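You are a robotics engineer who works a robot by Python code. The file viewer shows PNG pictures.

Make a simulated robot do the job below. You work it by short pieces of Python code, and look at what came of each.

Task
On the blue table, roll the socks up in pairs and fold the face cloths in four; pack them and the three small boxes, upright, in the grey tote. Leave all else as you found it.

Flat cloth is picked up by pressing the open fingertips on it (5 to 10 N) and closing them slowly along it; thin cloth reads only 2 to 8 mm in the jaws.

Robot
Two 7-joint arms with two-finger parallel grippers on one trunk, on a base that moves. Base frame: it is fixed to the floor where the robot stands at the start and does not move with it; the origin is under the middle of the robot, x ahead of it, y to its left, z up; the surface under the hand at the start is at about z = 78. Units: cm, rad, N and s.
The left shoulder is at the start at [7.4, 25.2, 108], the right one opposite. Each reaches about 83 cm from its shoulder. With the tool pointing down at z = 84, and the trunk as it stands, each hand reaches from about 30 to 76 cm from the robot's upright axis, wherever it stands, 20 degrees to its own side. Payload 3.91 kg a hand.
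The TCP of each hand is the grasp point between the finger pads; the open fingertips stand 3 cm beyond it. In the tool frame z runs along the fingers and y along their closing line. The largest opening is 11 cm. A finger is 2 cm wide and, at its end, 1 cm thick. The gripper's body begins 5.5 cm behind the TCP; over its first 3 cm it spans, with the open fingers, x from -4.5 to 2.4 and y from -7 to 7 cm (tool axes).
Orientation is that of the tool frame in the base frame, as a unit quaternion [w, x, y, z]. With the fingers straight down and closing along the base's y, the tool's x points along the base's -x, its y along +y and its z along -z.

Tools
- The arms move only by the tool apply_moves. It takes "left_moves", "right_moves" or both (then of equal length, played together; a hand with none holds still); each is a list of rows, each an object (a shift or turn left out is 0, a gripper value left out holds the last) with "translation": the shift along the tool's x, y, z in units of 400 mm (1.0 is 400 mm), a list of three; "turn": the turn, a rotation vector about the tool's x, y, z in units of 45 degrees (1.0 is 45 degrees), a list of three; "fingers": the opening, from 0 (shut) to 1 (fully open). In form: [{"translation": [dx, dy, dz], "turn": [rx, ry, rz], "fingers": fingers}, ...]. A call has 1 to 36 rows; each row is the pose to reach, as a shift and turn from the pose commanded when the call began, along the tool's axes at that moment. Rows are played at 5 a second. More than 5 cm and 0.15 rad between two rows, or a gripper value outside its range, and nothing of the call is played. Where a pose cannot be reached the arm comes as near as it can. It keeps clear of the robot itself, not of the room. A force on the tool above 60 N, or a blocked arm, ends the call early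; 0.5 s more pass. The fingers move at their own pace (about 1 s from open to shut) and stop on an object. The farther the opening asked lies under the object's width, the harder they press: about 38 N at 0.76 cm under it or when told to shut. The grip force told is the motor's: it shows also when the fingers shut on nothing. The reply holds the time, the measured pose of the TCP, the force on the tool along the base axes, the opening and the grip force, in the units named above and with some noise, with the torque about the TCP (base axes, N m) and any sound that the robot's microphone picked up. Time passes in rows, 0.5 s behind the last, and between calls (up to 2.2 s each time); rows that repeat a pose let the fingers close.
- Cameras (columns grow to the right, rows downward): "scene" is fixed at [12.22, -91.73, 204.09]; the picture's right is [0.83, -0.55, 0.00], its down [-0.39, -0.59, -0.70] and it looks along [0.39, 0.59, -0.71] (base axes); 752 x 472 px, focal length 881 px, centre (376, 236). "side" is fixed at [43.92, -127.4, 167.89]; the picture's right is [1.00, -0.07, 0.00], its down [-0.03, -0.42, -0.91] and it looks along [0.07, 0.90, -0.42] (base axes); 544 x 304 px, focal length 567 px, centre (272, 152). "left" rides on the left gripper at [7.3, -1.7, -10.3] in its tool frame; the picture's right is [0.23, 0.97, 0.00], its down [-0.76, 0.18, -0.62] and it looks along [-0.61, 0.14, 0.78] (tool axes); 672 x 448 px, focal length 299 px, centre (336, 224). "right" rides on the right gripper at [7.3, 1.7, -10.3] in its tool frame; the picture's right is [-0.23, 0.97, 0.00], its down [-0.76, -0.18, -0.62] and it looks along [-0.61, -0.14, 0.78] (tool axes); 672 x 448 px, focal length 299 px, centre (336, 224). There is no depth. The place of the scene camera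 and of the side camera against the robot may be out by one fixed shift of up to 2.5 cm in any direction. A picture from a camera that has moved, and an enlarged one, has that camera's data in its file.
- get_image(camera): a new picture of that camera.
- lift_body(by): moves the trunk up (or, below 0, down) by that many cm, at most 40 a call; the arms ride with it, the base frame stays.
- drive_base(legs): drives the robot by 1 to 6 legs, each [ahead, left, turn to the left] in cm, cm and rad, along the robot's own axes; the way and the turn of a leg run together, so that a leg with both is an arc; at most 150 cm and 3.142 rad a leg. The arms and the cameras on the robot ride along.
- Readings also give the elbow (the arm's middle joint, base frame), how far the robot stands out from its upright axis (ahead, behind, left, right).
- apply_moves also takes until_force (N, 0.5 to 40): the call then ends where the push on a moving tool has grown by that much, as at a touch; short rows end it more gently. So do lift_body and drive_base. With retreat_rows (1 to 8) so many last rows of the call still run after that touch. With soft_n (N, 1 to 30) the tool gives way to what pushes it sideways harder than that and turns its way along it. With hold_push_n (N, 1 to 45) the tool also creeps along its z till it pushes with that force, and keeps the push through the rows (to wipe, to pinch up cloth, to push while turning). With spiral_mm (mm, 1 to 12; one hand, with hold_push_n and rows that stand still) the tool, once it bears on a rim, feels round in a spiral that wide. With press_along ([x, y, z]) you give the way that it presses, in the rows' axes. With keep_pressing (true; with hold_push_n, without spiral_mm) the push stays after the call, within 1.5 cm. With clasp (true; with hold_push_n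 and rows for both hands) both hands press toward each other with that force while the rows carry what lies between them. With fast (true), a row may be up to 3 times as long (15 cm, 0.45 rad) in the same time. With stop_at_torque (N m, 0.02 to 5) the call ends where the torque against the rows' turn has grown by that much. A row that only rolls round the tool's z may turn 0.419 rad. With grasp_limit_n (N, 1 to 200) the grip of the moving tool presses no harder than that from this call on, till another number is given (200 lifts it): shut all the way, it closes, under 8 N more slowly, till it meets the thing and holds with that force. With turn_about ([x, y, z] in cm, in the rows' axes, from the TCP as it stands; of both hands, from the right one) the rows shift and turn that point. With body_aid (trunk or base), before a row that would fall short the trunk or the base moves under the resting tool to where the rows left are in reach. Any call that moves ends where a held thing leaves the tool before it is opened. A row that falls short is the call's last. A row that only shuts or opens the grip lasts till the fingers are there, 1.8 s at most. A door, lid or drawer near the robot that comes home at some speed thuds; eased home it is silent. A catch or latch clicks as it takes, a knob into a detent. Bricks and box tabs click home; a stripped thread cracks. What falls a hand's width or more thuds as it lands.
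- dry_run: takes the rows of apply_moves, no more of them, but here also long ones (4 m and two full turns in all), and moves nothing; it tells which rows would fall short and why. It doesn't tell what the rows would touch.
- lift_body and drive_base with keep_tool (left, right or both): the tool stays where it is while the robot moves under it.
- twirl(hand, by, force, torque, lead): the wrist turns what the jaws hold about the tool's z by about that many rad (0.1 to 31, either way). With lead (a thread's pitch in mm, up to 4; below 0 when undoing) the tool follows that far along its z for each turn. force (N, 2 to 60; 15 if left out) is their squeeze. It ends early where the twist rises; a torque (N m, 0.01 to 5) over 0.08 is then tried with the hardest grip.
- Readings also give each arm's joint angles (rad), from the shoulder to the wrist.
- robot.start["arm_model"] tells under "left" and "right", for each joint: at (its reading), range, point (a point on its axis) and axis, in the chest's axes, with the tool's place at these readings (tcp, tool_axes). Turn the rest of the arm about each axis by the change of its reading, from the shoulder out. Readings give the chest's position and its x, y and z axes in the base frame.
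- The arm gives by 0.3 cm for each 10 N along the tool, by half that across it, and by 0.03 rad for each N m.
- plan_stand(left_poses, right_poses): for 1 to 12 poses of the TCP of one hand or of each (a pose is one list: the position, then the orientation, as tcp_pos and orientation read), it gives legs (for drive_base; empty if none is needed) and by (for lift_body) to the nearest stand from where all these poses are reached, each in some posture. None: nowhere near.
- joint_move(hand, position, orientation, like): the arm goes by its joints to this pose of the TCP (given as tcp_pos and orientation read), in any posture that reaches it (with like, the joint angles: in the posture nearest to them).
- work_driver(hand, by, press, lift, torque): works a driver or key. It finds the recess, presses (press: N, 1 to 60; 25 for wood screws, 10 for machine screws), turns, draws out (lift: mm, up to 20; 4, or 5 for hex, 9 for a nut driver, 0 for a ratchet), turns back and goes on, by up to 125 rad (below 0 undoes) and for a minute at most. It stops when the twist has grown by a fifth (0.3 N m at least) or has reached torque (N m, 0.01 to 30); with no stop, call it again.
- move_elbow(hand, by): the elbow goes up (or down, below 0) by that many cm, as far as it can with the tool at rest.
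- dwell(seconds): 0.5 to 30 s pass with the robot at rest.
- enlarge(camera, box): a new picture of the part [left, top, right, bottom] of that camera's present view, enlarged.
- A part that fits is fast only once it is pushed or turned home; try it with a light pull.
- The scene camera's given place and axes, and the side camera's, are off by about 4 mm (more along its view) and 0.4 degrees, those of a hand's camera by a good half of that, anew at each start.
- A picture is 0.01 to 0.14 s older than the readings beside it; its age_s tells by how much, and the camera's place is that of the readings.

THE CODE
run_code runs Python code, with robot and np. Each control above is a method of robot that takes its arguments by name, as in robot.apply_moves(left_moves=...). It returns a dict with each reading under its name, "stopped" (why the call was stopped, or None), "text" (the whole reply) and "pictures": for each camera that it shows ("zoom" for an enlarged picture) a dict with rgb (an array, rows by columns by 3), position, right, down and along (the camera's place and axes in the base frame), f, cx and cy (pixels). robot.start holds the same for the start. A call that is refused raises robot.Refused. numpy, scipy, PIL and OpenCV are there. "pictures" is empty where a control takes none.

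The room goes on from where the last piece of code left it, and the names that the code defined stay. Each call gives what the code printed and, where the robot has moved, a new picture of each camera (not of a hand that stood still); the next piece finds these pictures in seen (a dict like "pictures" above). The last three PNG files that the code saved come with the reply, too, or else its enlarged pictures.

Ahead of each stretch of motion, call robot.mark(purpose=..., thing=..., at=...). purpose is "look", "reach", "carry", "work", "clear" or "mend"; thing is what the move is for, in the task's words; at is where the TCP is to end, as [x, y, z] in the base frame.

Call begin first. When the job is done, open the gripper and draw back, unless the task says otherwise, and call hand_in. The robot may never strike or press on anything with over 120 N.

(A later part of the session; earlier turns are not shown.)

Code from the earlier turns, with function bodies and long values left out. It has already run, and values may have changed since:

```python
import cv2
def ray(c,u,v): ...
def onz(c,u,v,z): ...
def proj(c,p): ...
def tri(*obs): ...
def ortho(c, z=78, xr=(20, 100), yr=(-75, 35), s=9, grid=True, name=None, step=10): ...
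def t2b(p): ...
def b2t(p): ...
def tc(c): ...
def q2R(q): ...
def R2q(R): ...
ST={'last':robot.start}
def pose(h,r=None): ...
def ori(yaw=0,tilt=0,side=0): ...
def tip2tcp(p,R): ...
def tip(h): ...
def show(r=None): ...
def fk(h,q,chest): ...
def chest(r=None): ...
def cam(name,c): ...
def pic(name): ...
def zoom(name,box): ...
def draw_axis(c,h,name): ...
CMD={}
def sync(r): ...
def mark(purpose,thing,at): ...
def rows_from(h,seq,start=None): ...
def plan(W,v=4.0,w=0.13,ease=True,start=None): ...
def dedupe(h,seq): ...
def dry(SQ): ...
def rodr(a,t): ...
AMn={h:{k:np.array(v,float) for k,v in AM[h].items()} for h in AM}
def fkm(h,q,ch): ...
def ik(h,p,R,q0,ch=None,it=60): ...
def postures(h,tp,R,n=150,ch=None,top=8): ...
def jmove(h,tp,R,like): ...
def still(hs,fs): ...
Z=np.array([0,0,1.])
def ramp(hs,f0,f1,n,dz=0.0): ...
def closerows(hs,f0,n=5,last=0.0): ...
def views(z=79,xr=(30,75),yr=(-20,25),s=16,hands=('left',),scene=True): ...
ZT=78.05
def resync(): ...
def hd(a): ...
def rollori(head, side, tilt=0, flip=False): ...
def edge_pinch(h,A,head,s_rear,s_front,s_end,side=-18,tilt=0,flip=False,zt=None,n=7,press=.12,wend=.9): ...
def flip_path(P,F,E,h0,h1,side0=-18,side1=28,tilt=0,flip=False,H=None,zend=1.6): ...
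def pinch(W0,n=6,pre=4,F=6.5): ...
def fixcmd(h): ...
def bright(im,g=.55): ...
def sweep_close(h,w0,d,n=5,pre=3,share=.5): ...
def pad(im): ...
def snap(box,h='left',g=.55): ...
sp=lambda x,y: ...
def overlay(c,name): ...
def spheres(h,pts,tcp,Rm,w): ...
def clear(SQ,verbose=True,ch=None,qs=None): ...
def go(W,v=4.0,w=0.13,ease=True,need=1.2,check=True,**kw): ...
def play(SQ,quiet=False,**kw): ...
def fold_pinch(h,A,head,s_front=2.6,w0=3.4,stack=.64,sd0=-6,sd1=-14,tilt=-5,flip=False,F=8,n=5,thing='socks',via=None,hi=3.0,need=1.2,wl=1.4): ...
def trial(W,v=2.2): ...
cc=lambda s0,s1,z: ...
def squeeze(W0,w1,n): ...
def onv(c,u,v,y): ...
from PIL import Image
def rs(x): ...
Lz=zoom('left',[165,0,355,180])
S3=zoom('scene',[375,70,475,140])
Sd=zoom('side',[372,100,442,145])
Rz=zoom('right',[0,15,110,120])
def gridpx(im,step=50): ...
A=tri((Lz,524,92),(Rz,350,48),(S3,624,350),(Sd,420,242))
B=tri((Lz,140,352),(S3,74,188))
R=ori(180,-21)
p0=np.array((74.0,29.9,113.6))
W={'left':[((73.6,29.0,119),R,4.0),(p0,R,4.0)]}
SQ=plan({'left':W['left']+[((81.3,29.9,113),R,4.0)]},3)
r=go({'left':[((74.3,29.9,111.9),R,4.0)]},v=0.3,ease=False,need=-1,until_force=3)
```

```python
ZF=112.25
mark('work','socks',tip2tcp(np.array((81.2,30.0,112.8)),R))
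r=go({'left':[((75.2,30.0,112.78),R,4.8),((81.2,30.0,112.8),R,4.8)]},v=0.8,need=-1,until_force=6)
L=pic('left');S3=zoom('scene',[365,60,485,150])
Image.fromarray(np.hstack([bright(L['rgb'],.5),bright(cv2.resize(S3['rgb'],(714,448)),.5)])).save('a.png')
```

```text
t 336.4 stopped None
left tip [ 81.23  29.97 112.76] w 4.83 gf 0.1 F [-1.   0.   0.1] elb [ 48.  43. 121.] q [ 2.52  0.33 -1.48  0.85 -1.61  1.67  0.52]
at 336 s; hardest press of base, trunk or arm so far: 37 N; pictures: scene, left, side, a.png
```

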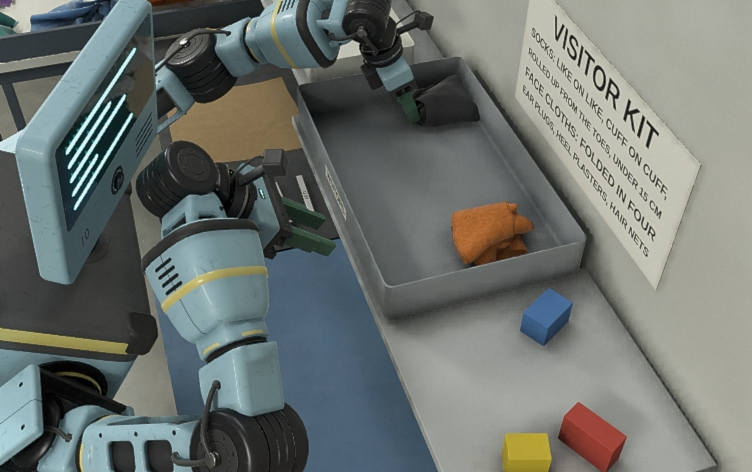

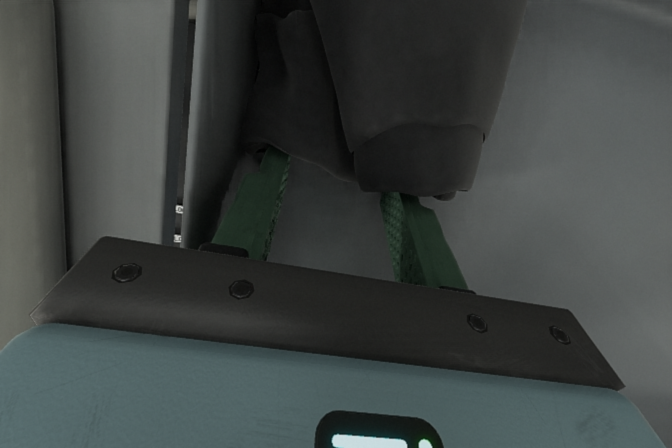

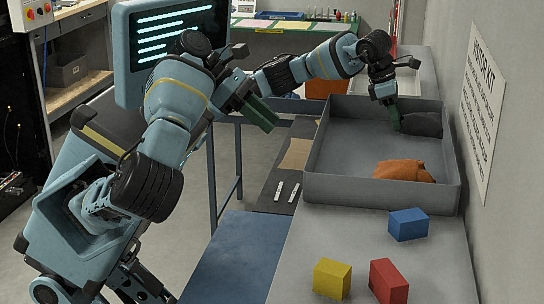

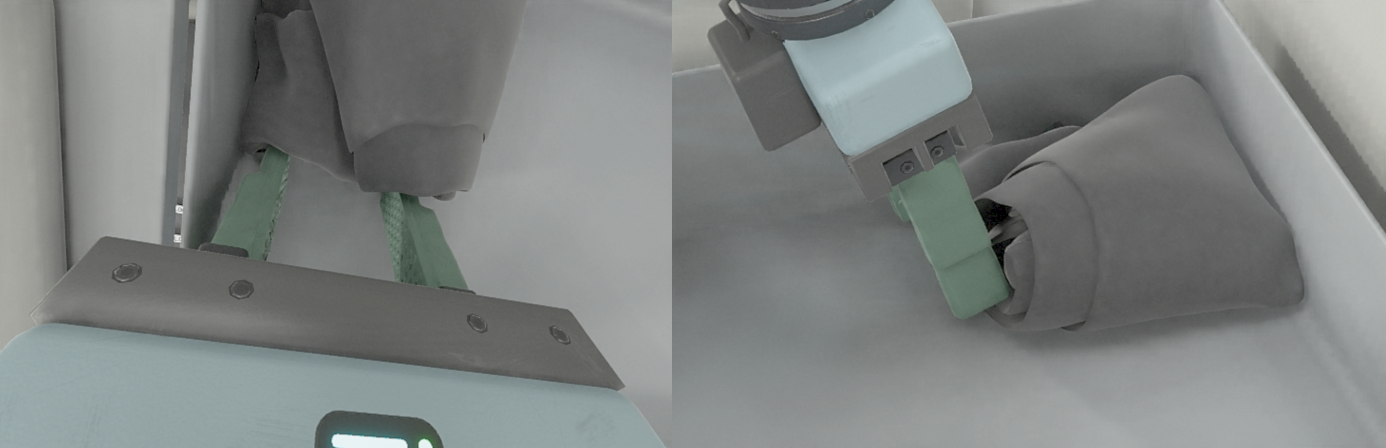

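```python
mark('clear','socks',tip2tcp(np.array((74,27,124)),ori(180,-36)))
go({'left':[((77.8,29.8,113.6),R,4.4),((75.5,28.5,119),ori(180,-26),4.4),((73,27,124.5),ori(180,-36),4.4)]},v=3)
L=pic('left')
o=[bright(ortho(L,z=z,xr=(72,94),yr=(16,40),s=24,step=2),.55) for z in (113,116)]
Image.fromarray(np.hstack(o)).save('b.png')
S2=zoom('scene',[380,50,520,170]);Rr=zoom('right',[0,0,150,120])
Image.fromarray(np.hstack([bright(Rr['rgb'],.55),bright(cv2.resize(S2['rgb'],(714,448)),.55)])).save('a.png')
```

```text
t 338.5 stopped None
left tip [ 73.04  26.9  124.47] w 4.23 gf 0.0 F [-0.9  0.   0. ] elb [ 44.  47. 125.] q [ 2.71  0.47 -1.4   1.29 -1.65  1.72  0.81]
at 339 s; hardest press of base, trunk or arm so far: 37 N; pictures: scene, left, side, b.png, a.png
```

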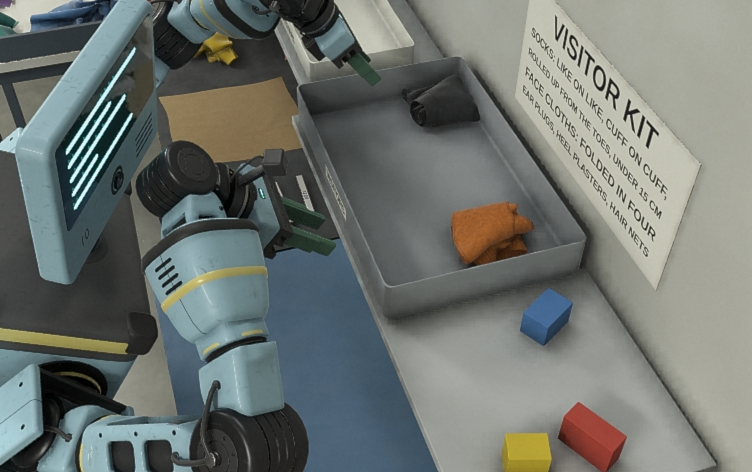

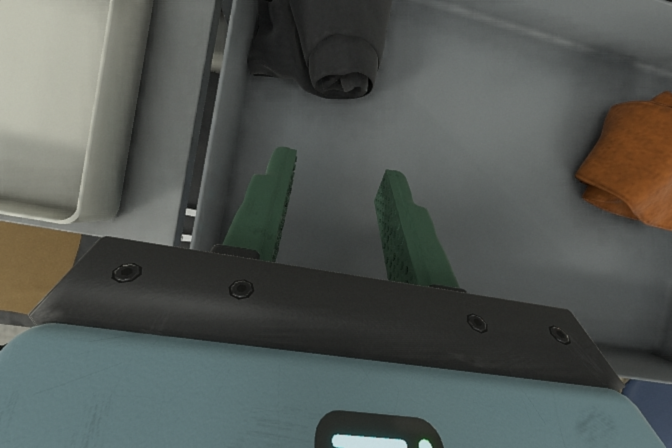

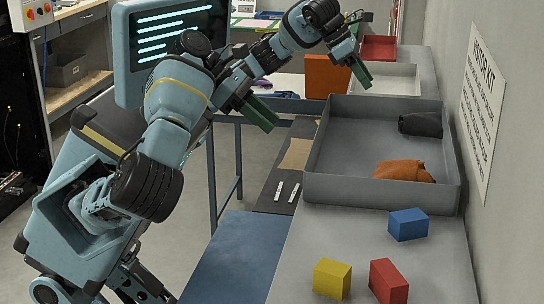

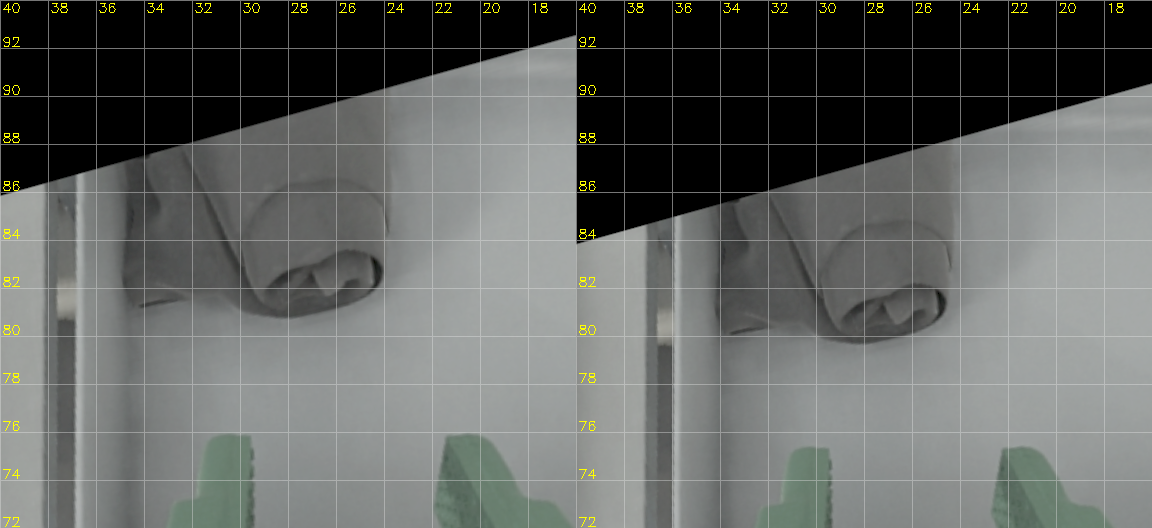

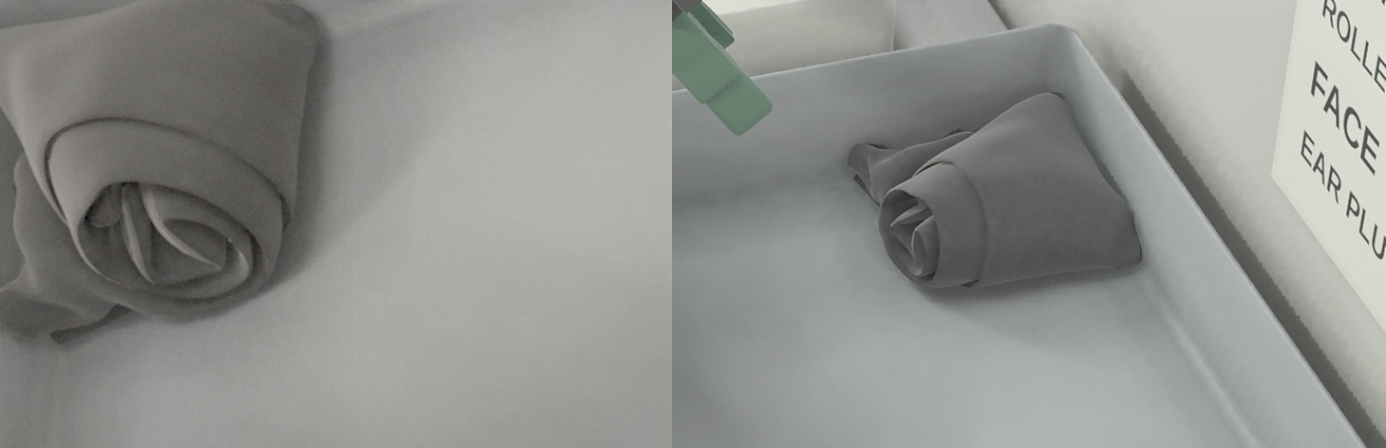

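```python
def basepos():
    x,y,a=ST['last']['robot x, y, heading'];return b2t([x,y,0])[:2],np.degrees(a)+15.8
print(basepos())
def vdry(W,ub,vb=None,n=20,v=6,w=.3):
    bp,_=basepos();d=np.array([bp[0]-ub,0 if vb is None else bp[1]-vb,0])
    W2={h:[(np.array(p,float)+d,R,f) for p,R,f in W[h]] for h in W}
    SQ=plan(W2,v,w);m=len(next(iter(SQ.values())));idx=np.unique(np.linspace(0,m-1,min(m,36)).round().astype(int))
    r=robot.dry_run(**{h+'_moves':rows_from(h,[SQ[h][i] for i in idx]) for h in SQ});return len(idx),r['text']
c=9.65
for ub in (4,0,-4,-8):
  for near in ('left','right'):
    far='right' if near=='left' else 'left';s=1 if near=='left' else -1
    W={near:[((45,c+s*20,105),ori(180,-35),4),((38,c+s*8,88),ori(180,-28),4),((38,c,79),ori(180,-28),4)],
       far:[((48,c-s*20,105),ori(180,-20),4),((49.5,c-s*8,88),ori(180,0),4),((49.5,c,79),ori(180,0),4)]}
    print(ub,near,vdry(W,ub))
```

```text
(array([11.15348085,  9.65152656]), np.float64(-0.07093092512380395))
4 left (12, 'left hand would fall short: row 6, 7, 8, 9, 10, 11, 12 (row 6: joint 4 at its end (1 is at the shoulder); short by 1.8 cm and 0.0 rad; another posture of the arm reaches the last pose; with body_aid the robot looks for a place from which the rows are in reach)')
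4 right (12, 'right hand would fall short: row 6, 7, 8, 9, 10, 11, 12 (row 6: joint 4 at its end (1 is at the shoulder); short by 2.5 cm and 0.017 rad; another posture of the arm reaches the last pose; with body_aid the robot looks for a place from which the rows are in reach)')
0 left (12, 'left hand would fall short: row 7, 8, 9 (row 7: joint 4 at its end (1 is at the shoulder); short by 2.3 cm and 0.017 rad; another posture of the arm reaches the last pose; with body_aid the robot looks for a place from which the rows are in reach)')
0 right (11, 'right hand would fall short: row 7 (row 7: joint 4 at its end (1 is at the shoulder); short by 1.1 cm and 0.0 rad; another posture of the arm reaches the last pose; with body_aid the robot looks for a place from which the rows are in reach)')
-4 left (11, 'every row is in reach')
-4 right (11, 'every row is in reach')
-8 left (11, 'every row is in reach')
-8 right (11, 'every row is in reach')
at 339 s; hardest press of base, trunk or arm so far: 37 N; pictures: scene, side
```

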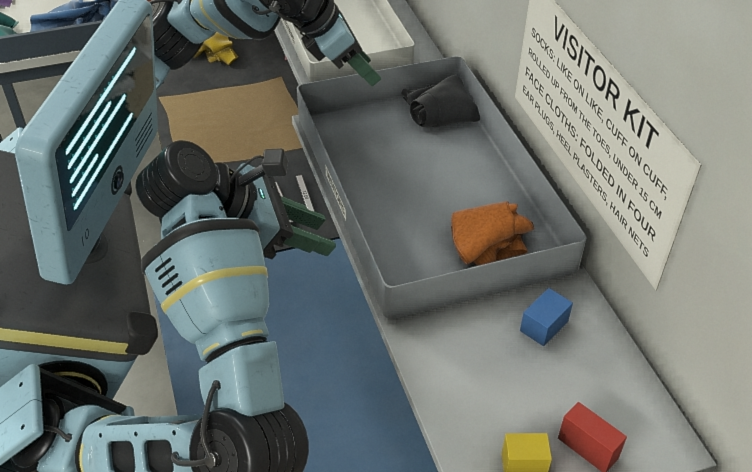

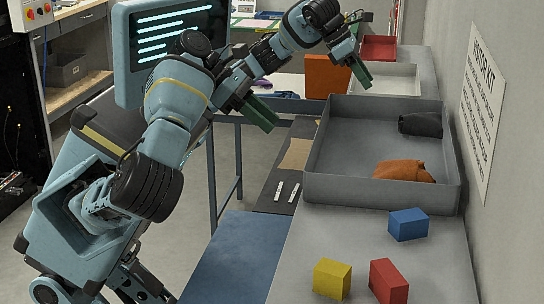

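```python
mark('reach','face cloth',tip2tcp(np.array((66,-2,90)),ori(180,-55)))
r=robot.drive_base(legs=[[-11.5,0,0]]);sync(r);print(basepos(),r['stopped'],tip('left'),tip('right'))
W={'left':[((53,26,121),ori(180,-42),4),((52,22,104),ori(180,-55),4),((60,17,92),ori(180,-58),4)],
   'right':[((49,-7,114),ori(180,-55),4),((56,-4,98),ori(180,-55),4),((66,-2,89),ori(180,-55),4)]}
SQ=plan(W,4.5);clear(SQ);dry(SQ)
```

```text
(array([-0.88919101,  9.0186329 ]), np.float64(-0.18552248414996875)) None [ 61.45633357  27.00111991 124.38414761] [ 44.35645158  -7.96318308 125.96242585]
  clearance (7.2, 'left', 11, 'cam', 'shelf', [53.0, 19.0, 106.0]) end q [ 2.22  0.47 -1.81  2.03 -2.6   1.45  1.74]
  clearance (4.7, 'right', 10, 'cam', 'shelf', [58.0, -4.0, 103.0]) end q [ 2.03  0.55 -1.64  1.83 -2.64  1.28  1.48]
12 rows: every row is in reach
at 340 s; hardest press of base, trunk or arm so far: 37 N; pictures: scene, right, left, side
```

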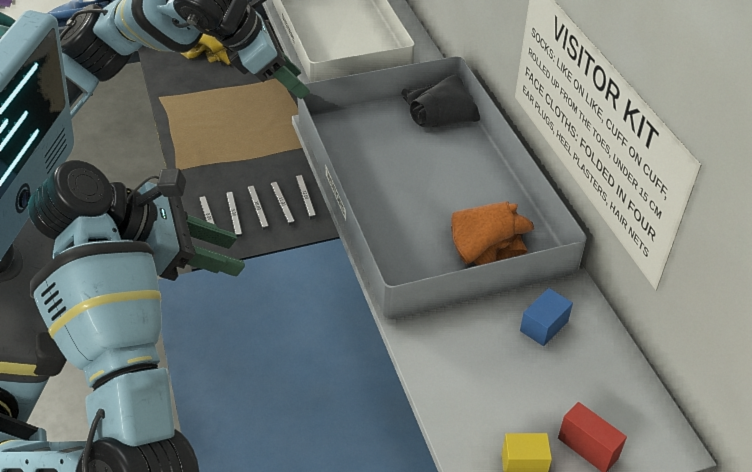

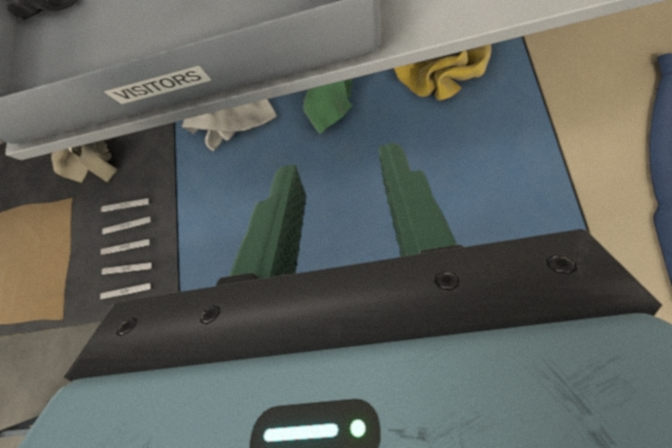

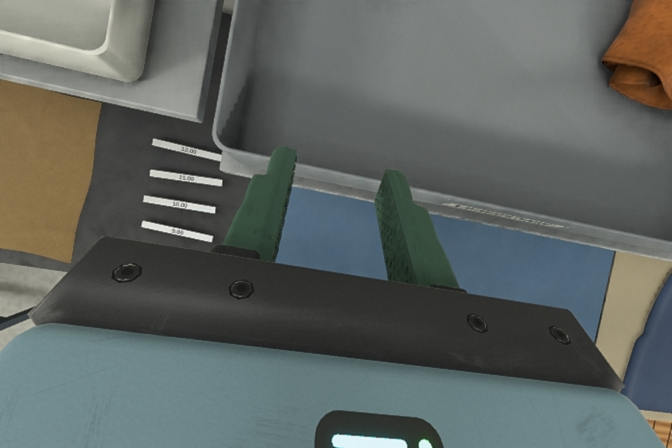

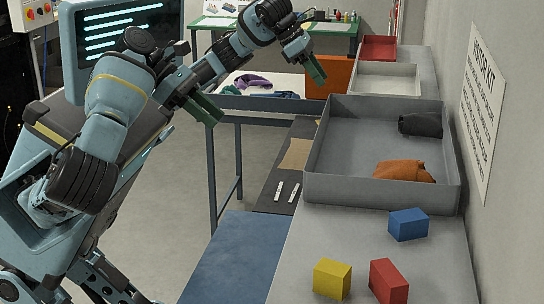

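```python
go(W,v=4.5)
L=pic('left');Rr=pic('right')
Image.fromarray(np.hstack([ortho(Rr,z=79,xr=(66,96),yr=(-20,14),s=22,step=5),ortho(L,z=79,xr=(66,96),yr=(-14,40),s=22,step=5)[:,:900]])).save('v.png')
```

```text
t 343.1 stopped None
left tip [59.9  16.97 91.97] w 3.95 gf 0.1 F [-1.  -0.1 -0.5] elb [ 38.  47. 110.] q [ 2.2   0.46 -1.8   2.02 -2.6   1.46  1.74]
right tip [65.93 -2.06 88.97] w 3.92 gf 0.0 F [-0.1  0.2  0.2] elb [ 36. -30. 105.] q [ 2.02  0.55 -1.64  1.82 -2.64  1.29  1.48]
at 343 s; hardest press of base, trunk or arm so far: 37 N; pictures: scene, right, left, side, v.png
```

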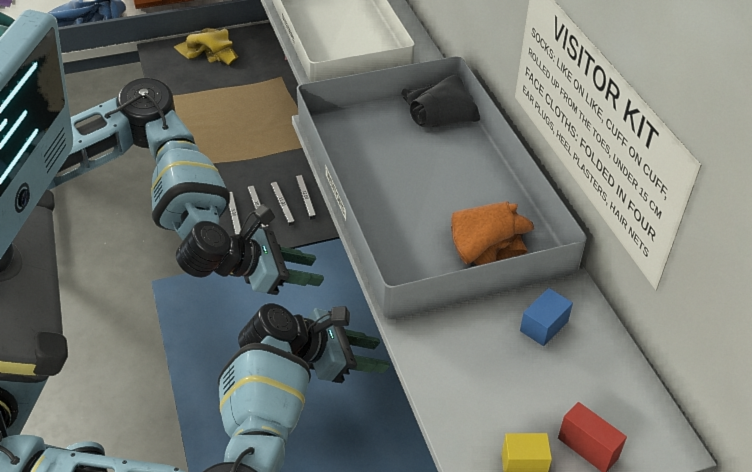

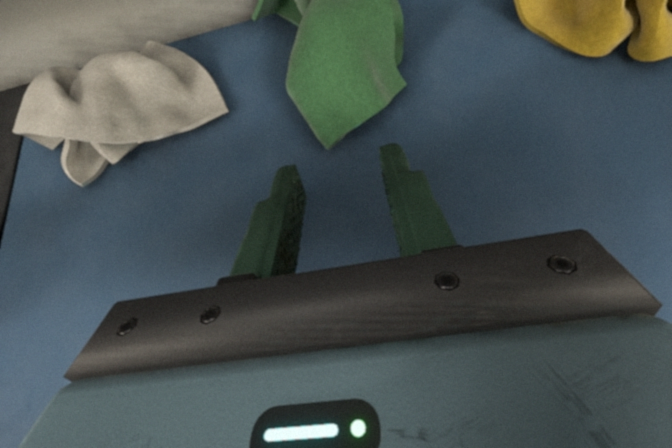

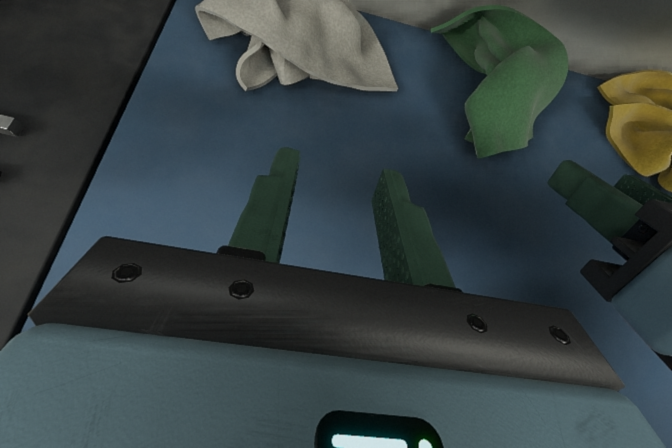

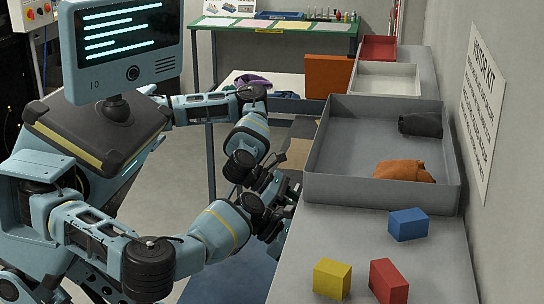

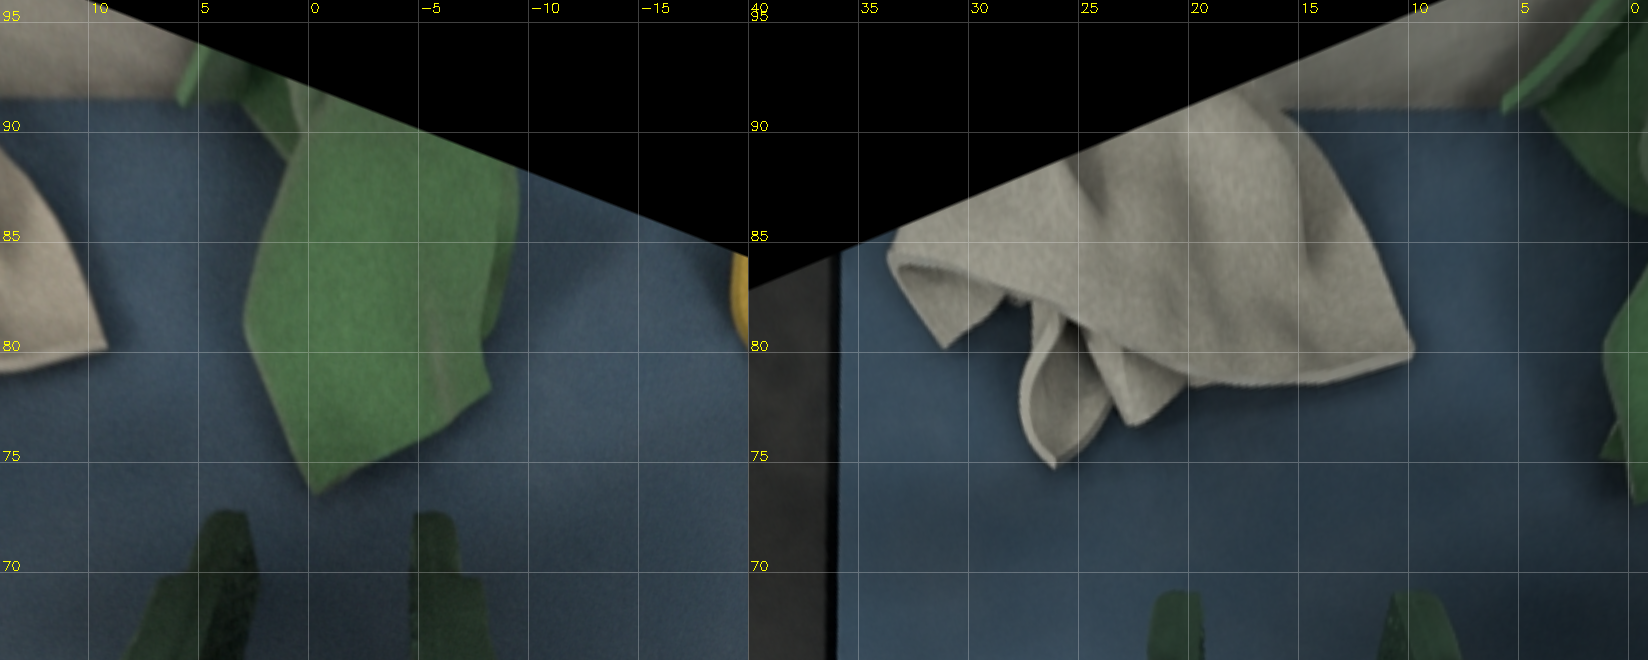

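```python
Lg=zoom('left',[400,0,610,170]);Rg=zoom('right',[235,0,445,165]);Lw=zoom('left',[185,0,410,110]);Rw=zoom('right',[5,30,240,195])
Image.fromarray(np.hstack([gridpx(bright(Lg['rgb'],.7)),gridpx(bright(Rg['rgb'],.7))])).save('a.png')
Image.fromarray(np.hstack([gridpx(bright(Lw['rgb'],.8)),gridpx(bright(Rw['rgb'],.8))])).save('b.png')
```

```text
at 343 s; hardest press of base, trunk or arm so far: 37 N; pictures: a.png, b.png
```

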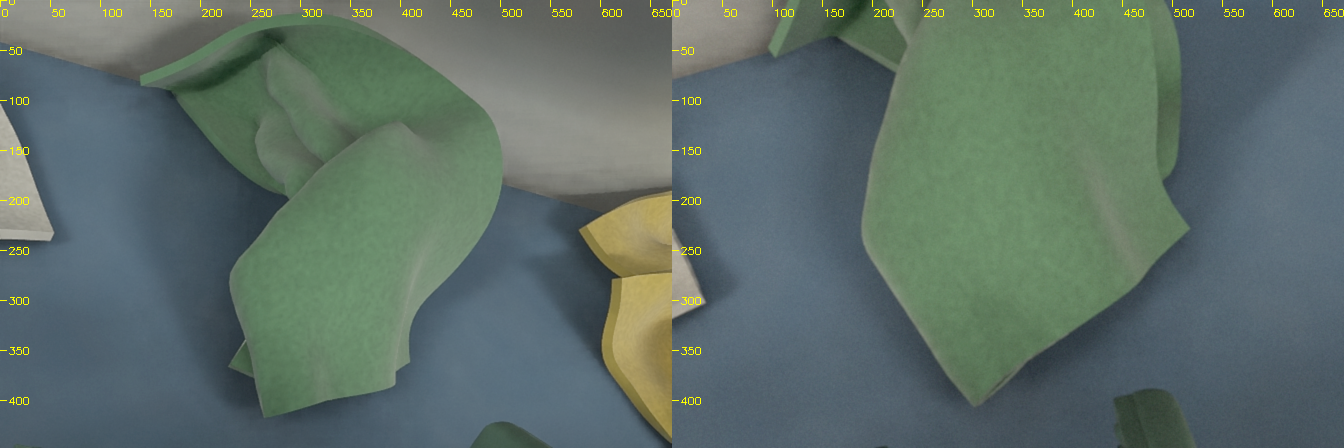

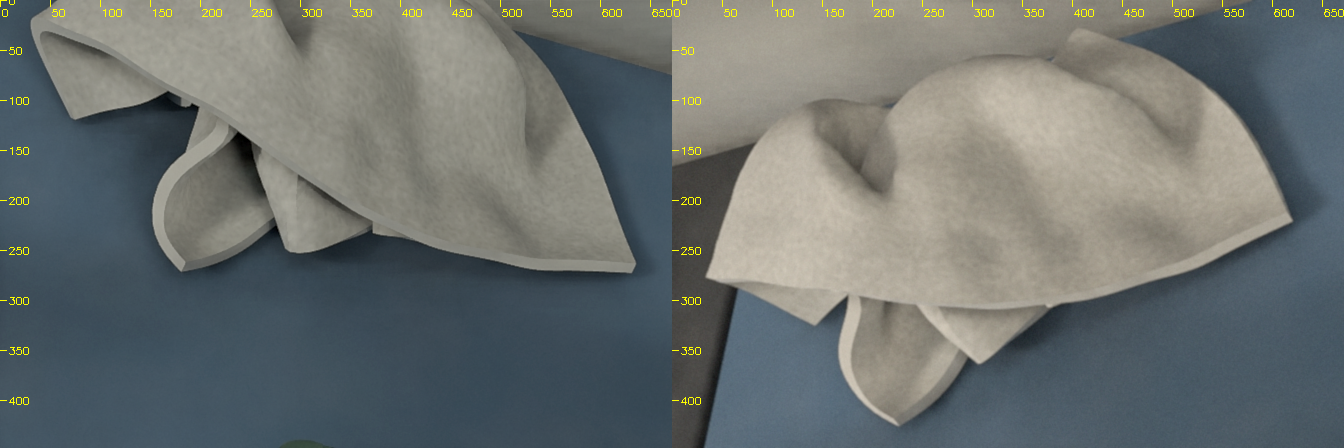

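```python
for n,a,b in [('A top',(635,261),(616,213)),('A bot',(633,272),(620,222)),('B',(74,118),(143,324)),('apex',(32,25),(35,275)),('C top',(183,260),(224,417)),('C bot',(182,271),(227,426)),('fold',(288,250),(307,363)),('hid',(373,233),(378,307))]:
    print(n,tri((Lw,*a),(Rw,*b)))
for n,a,b in [('tip',(263,416),(304,405)),('r1',(410,361),(517,228)),('r2',(395,385),(470,285)),('sh',(230,275),(190,238)),('far',(141,80),(100,54))]:
    print(n,tri((Lg,*a),(Rg,*b)))
print(onz(Lg,230,367,78.3))
Lb=zoom('left',[190,0,290,70]);Rb=zoom('right',[5,105,115,190])
Image.fromarray(np.hstack([gridpx(bright(Lb['rgb'],.8)),gridpx(bright(Rb['rgb'],.8))])).save('b.png')
```

```text
A top (array([80.98,  9.54, 78.47]), array([0.1, 0.1]))
A bot (array([80.7 ,  9.5 , 78.23]), array([0.13, 0.13]))
B (array([81.85, 31.75, 77.8 ]), array([0.23, 0.23]))
apex (array([82.31, 32.67, 80.97]), array([0.37, 0.37]))
C top (array([76.06, 26.35, 78.33]), array([0.21, 0.21]))
C bot (array([75.71, 26.32, 78.19]), array([0.22, 0.22]))
fold (array([77.7 , 22.88, 78.23]), array([0.19, 0.19]))
hid (array([79.58, 19.96, 78.11]), array([0.19, 0.19]))
tip (array([73.39, -0.39, 78.88]), array([0.18, 0.18]))
r1 (array([78.47, -8.41, 78.67]), array([0.13, 0.13]))
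r2 (array([75.87, -6.35, 79.77]), array([0.13, 0.13]))
sh (array([78.88,  2.26, 80.95]), array([0.44, 0.44]))
far (array([91.05,  5.77, 79.17]), array([0.05, 0.05]))
[75.81852403  0.77217102 78.3       ]
at 343 s; hardest press of base, trunk or arm so far: 37 N; pictures: b.png
```

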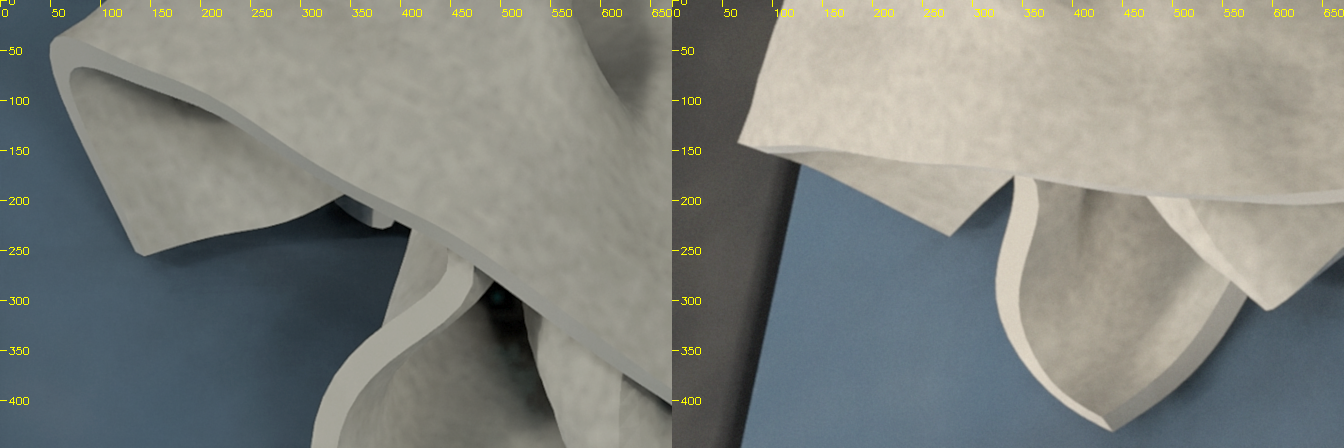

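```python
pts,axs,tcp,Rm=fkm('left',np.array(ST['last']['left_joint angles']),chest())
print('wrist-tip',np.linalg.norm(pts[5]-tcp)+3,'sh-el',np.linalg.norm(pts[3]-pts[1]),'el-wr',np.linalg.norm(pts[5]-pts[3]),pts[1],AMn['left']['range'])
def lean(phi,t,side=0):
    # fingers point toward heading phi, t deg off the vertical, camera on top
    return ori(phi+180,-t,side)
for a,b in [((540,262),(545,247)),((600,165),(575,125)),((560,95),(520,65))]:
    print(tri((Lw,*a),(Rw,*b)))
for t in (48,52,56):
    R=lean(-28,t);p=np.array([82.6,12,79.1])
    SQ=plan({'left':[(p-R.apply([0,0,5])+Z*2,R,3.6),(p,R,3.6)]},4);print(t,clear(SQ));dry(SQ)
o=[ortho(c,z=78.5,xr=(75,91),yr=(4,22),s=40,step=2) for c in (Lw,Rw)]
Image.fromarray(np.hstack(o)).save('v.png')
```

```text
wrist-tip 21.99868171540183 sh-el 33.413883349802575 el-wr 30.86430682488566 [  6.74879036  34.72933705 107.81249329] [[-1.15192  2.96706]
 [-0.40143  2.56563]
 [-2.56563  2.56563]
 [ 0.03491  2.51327]
 [-2.86234  2.86234]
 [-2.00713  2.00713]
 [-3.00197  3.00197]]
(array([81.05, 13.17, 77.35]), array([0.23, 0.23]))
(array([85.84, 11.28, 78.28]), array([0.12, 0.12]))
(array([88.99, 13.38, 78.65]), array([0.3, 0.3]))
  no ik left 8
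  clearance (2.4, 'left', 5, 'fore', 'shelf', [57.0, 27.0, 102.0]) end q [ 1.93 -0.05 -1.68  0.38 -1.48  0.52 -0.1 ]
48 2.4
9 rows: left hand would fall short: row 9 (row 9: the arm is stretched; short by 0.6 cm and 0.0 rad; the last pose is in reach with the trunk moved by -5.0 cm; with body_aid the robot looks for a place from which the rows are in reach)
  clearance (2.7, 'left', 8, 'body', 'table', [75.0, 19.0, 81.0]) end q [ 1.89 -0.06 -1.7   0.34 -1.41  0.42 -0.16]
52 2.7
9 rows: every row is in reach
  clearance (2.1, 'left', 8, 'body', 'table', [73.0, 14.0, 80.0]) end q [ 1.92  0.   -1.87  0.49 -1.41  0.28  0.02]
56 2.1
9 rows: every row is in reach
at 343 s; hardest press of base, trunk or arm so far: 37 N; pictures: scene, side, v.png
```

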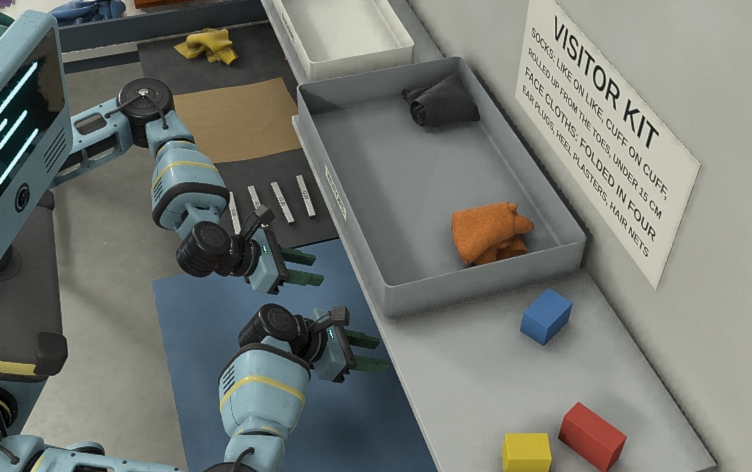

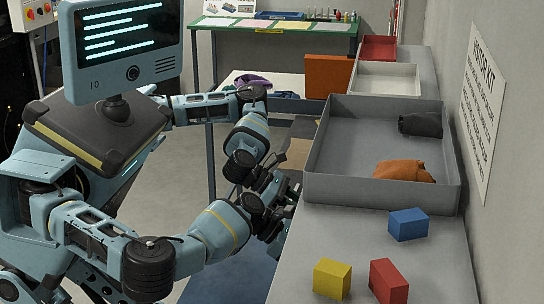

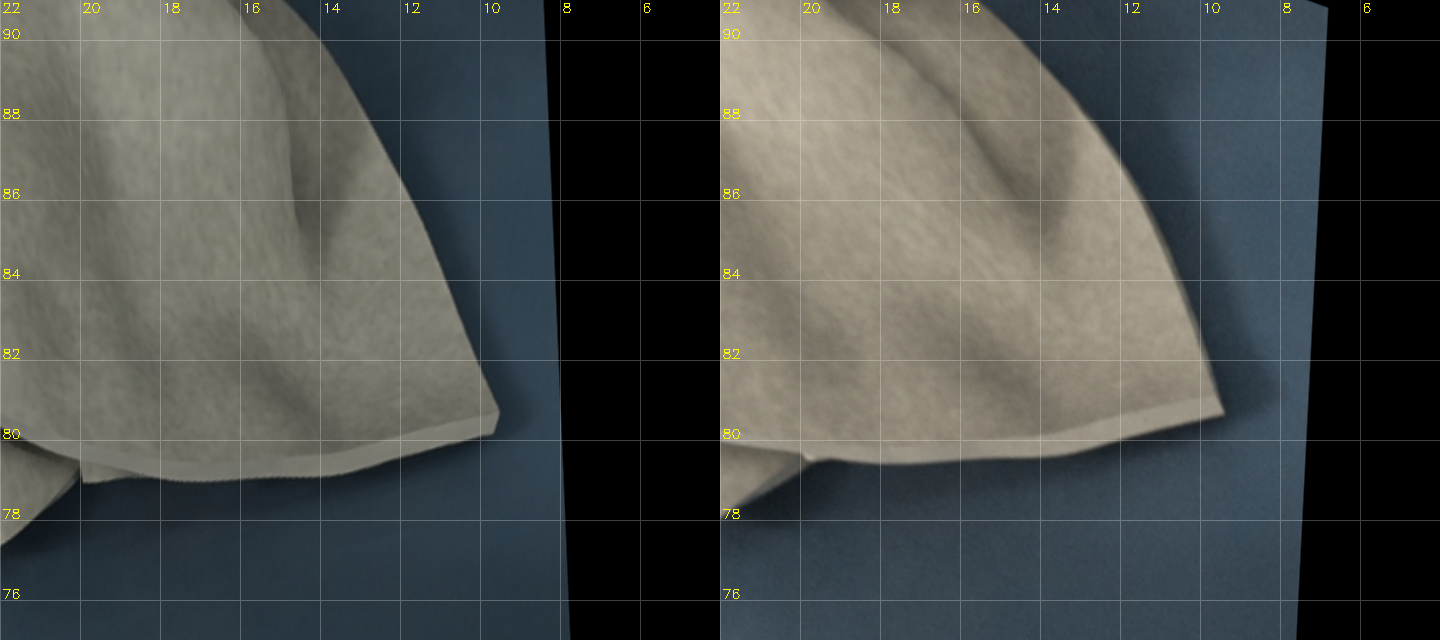

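```python
def ctip(c,R,zc):
    x=R.apply([1,0,0]);return np.array([c[0],c[1],zc])+x*np.sign(x[2])*1.0 if abs(x[2])>1e-3 else np.array([c[0],c[1],zc])
R=lean(-28.5,54);cA=np.array([80.6,9.6])+hd(61.5)[:2]*3.0;pA=ctip(cA,R,ZT+.4);print(pA)
resync();mark('reach','face cloth',tip2tcp(pA,R))
go({'left':[(pA-hd(-28.5)*6+Z*6.5,R,3.6),(pA-hd(-28.5)*.4+Z*2.2,R,3.6)]},v=3.5)
L=pic('left');Rr=pic('right')
def fing(h):
    p,R=pose(h);w=ST['last'][h+'_grip_width'];t=p+3*R.apply([0,0,1]);return t,R,w
o=[ortho(c,z=78.5,xr=(75,91),yr=(4,22),s=36,step=2) for c in (L,Rr)]
Image.fromarray(np.hstack(o)).save('v.png')
```

```text
[82.54803202 11.95598446 79.25901699]
t 345.3 stopped None
left tip [82.24 12.12 81.63] w 3.64 gf 0.1 F [-0.6 -0.1 -0.3] elb [ 40.  34. 102.] q [ 1.99  0.06 -1.87  0.61 -1.53  0.34  0.16]
at 345 s; hardest press of base, trunk or arm so far: 37 N; pictures: scene, left, side, v.png
```

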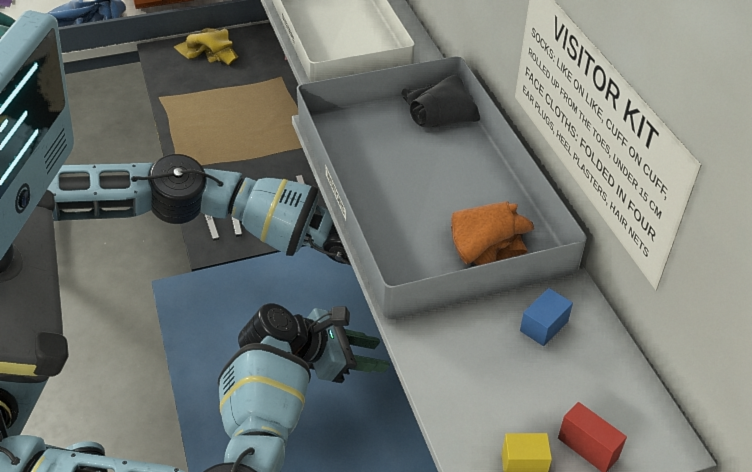

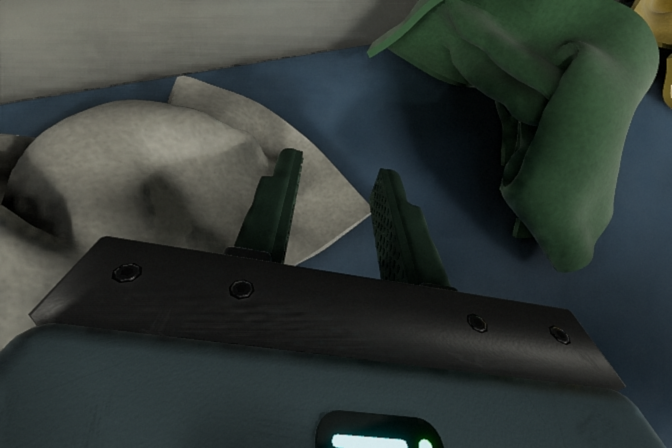

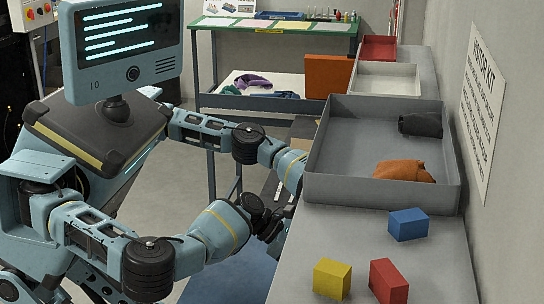

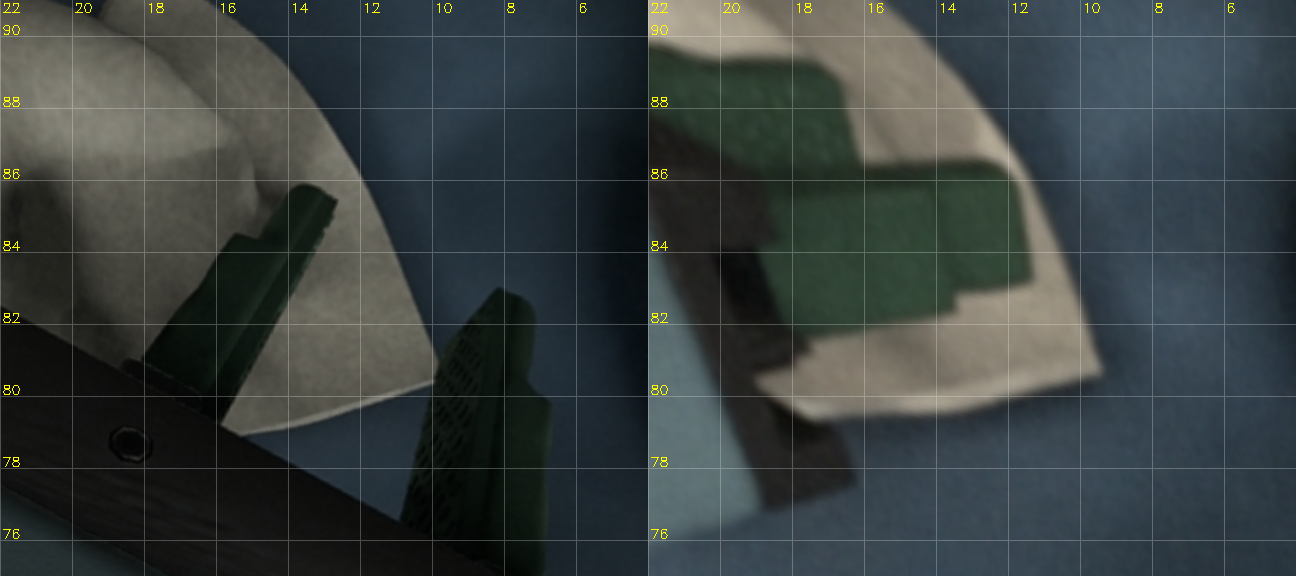

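```python
def cpinch(h,p,R,w0,F=7,n=6,pre=3,thing='face cloth',v=1.2,dz=.15):
    go({h:[(p+Z*dz,R,w0)]},v=v,quiet=True,need=.3,check=False)
    mark('work',thing,tip2tcp(p,R))
    seq=[(CMD[h][0],CMD[h][1],None)]*pre+closerows([h],w0,n)[h]
    seq+= [seq[-2]]
    r=play({h:seq},hold_push_n=F,press_along=CMD[h][1].inv().apply([0,0,-1]).tolist());fixcmd(h);return r
pA=pA+np.array([0,.1,0])
r=cpinch('left',pA,R,3.6)
L=pic('left');Rz=zoom('right',[110,40,290,170])
Image.fromarray(np.hstack([bright(L['rgb'],.7),bright(Rz['rgb'],.7)])).save('a.png')
```

```text
t 349.7 stopped None
left tip [82.79 11.84 78.8 ] w 0.35 gf 30.9 F [-0.4  0.1  6.6] elb [39. 30. 99.] q [ 1.87 -0.05 -1.69  0.35 -1.37  0.36 -0.23]
at 350 s; hardest press of base, trunk or arm so far: 37 N; pictures: scene, left, side, a.png
```

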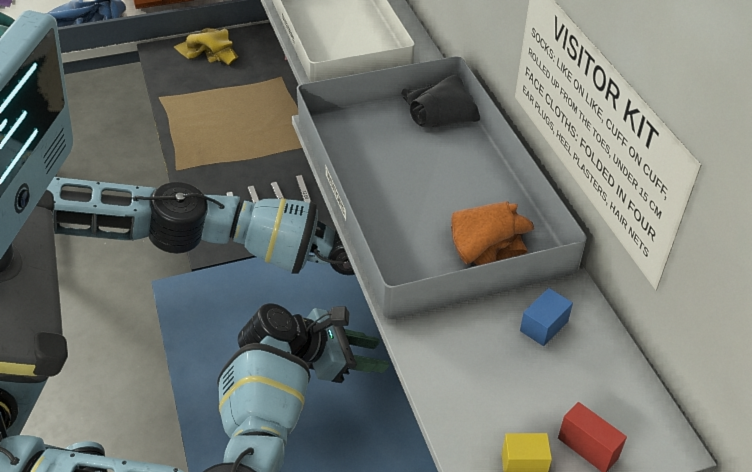

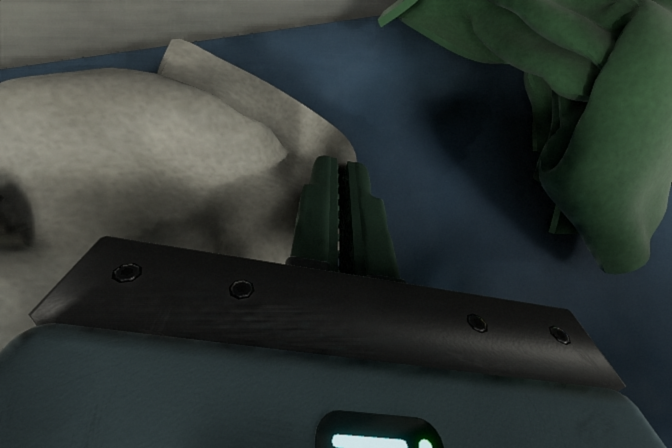

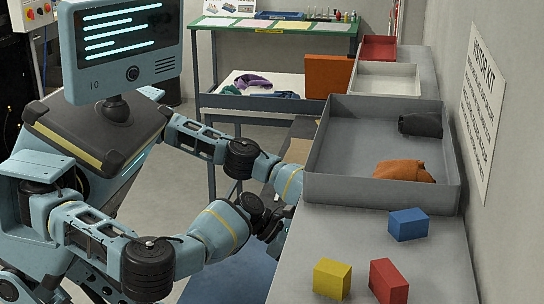

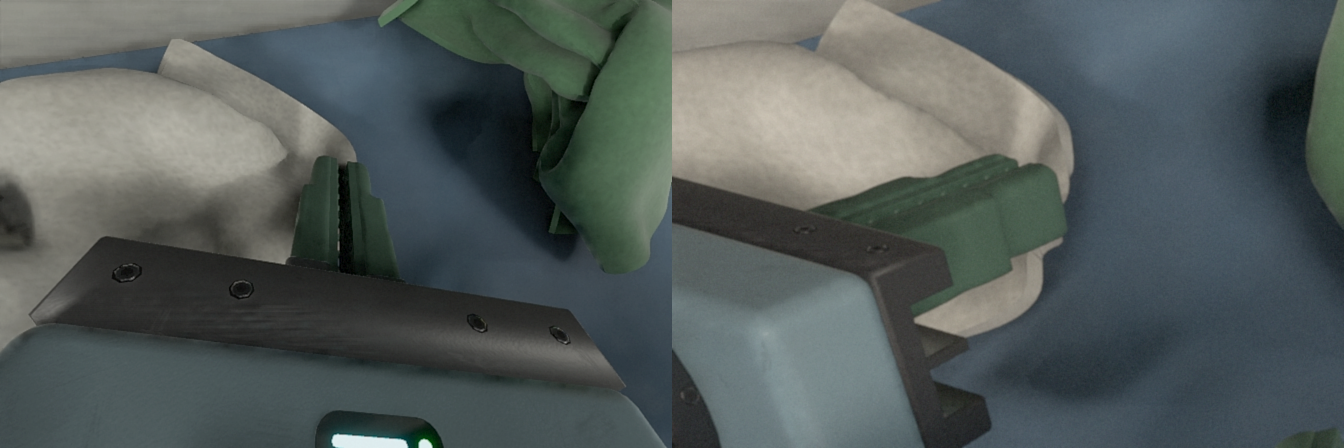

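```python
R=CMD['left'][1]
W={'left':[((80.5,12.5,83),R,None),((66,15,92),lean(-35,56),None),((54,15,104),lean(-50,54),None),((48,14,119),lean(-65,50),None)],
   'right':[((64,-4,90),lean(3,56),4),((56,-9,95),lean(25,65),4),((49,-11,100),lean(55,75),4),((46,-11,103),lean(72,82),4)]}
SQ=plan(W,4);clear(SQ);dry(SQ)
mark('carry','face cloth',tip2tcp(np.array((48,14,119.)),lean(-65,50)))
go(W,v=4)
def trio(sb=(150,130,370,370),db=(170,90,330,250),h='right',g=.8):
    global Hc,Sc,Dc
    Hc=pic(h);Sc=zoom('scene',list(sb));Dc=zoom('side',list(db))
    Image.fromarray(gridpx(bright(Hc['rgb'],g))).save('a.png');Image.fromarray(gridpx(bright(Sc['rgb'],g))).save('b.png');Image.fromarray(gridpx(bright(Dc['rgb'],g))).save('c.png')
trio()
```

```text
clearance (0.6, 'left', 6, 'cam', 'shelf', [59.0, 21.0, 108.0]) end q [ 2.88  0.75 -1.72  1.87 -0.94  0.89  0.  ]
  clearance (4.9, 'right', 0, 'cam', 'shelf', [58.0, -5.0, 103.0]) end q [ 2.16  1.45 -1.67  2.12 -0.2   0.59 -1.45]
15 rows: every row is in reach
  clearance (0.6, 'left', 6, 'cam', 'shelf', [59.0, 21.0, 108.0]) end q [ 2.88  0.75 -1.72  1.87 -0.94  0.89  0.  ]
  clearance (4.9, 'right', 0, 'cam', 'shelf', [58.0, -5.0, 103.0]) end q [ 2.16  1.45 -1.67  2.12 -0.2   0.59 -1.45]
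Traceback (most recent call last):
  File "code113", line 6, in <module>
    go(W,v=4)
    ~~^^^^^^^
  File "code46", line 32, in go
    if c<need: clear(SQ);raise RuntimeError('too close')
                         ^^^^^^^^^^^^^^^^^^^^^^^^^^^^^^^
RuntimeError: too close
at 350 s; hardest press of base, trunk or arm so far: 37 N; pictures: scene, side
```

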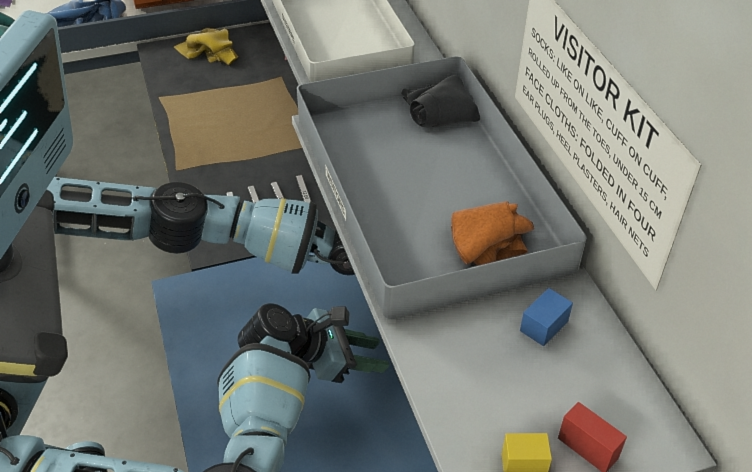

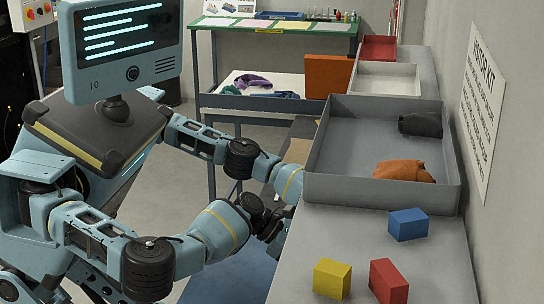

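```python
W={'left':[((80.5,12.5,82.5),R,None),((63,15,88.5),lean(-35,56),None),((52,15,101),lean(-50,54),None),((48,14,119),lean(-65,50),None)],
   'right':[((64,-4,90),lean(3,56),4),((56,-9,95),lean(25,65),4),((49,-11,100),lean(55,75),4),((46,-11,103),lean(72,82),4)]}
go(W,v=4,need=2)
def trio(sb=(150,130,370,370),db=(170,90,330,250),h='right',g=.8):
    global Hc,Sc,Dc
    Hc=pic(h);Sc=zoom('scene',list(sb));Dc=zoom('side',list(db))
    Image.fromarray(gridpx(bright(Hc['rgb'],g))).save('a.png');Image.fromarray(gridpx(bright(Sc['rgb'],g))).save('b.png');Image.fromarray(gridpx(bright(Dc['rgb'],g))).save('c.png')
trio()
```

```text
!! short left [-0.19  0.36 -0.47] 0.007
t 354.6 stopped None
left tip [ 47.81  14.35 118.54] w 0.32 gf 28.8 F [ 0.  -0.4 -0.7] elb [ 29.  56. 121.] q [ 2.66  0.78 -1.46  1.89 -1.11  1.02  0.1 ]
right tip [ 46.06 -11.04 102.98] w 3.92 gf 0.1 F [-0.3  0.1 -0.1] elb [ 13. -48. 107.] q [ 2.1   1.46 -1.6   2.12 -0.22  0.6  -1.44]
at 356 s; hardest press of base, trunk or arm so far: 37 N; pictures: scene, right, left, side, a.png, b.png, c.png
```

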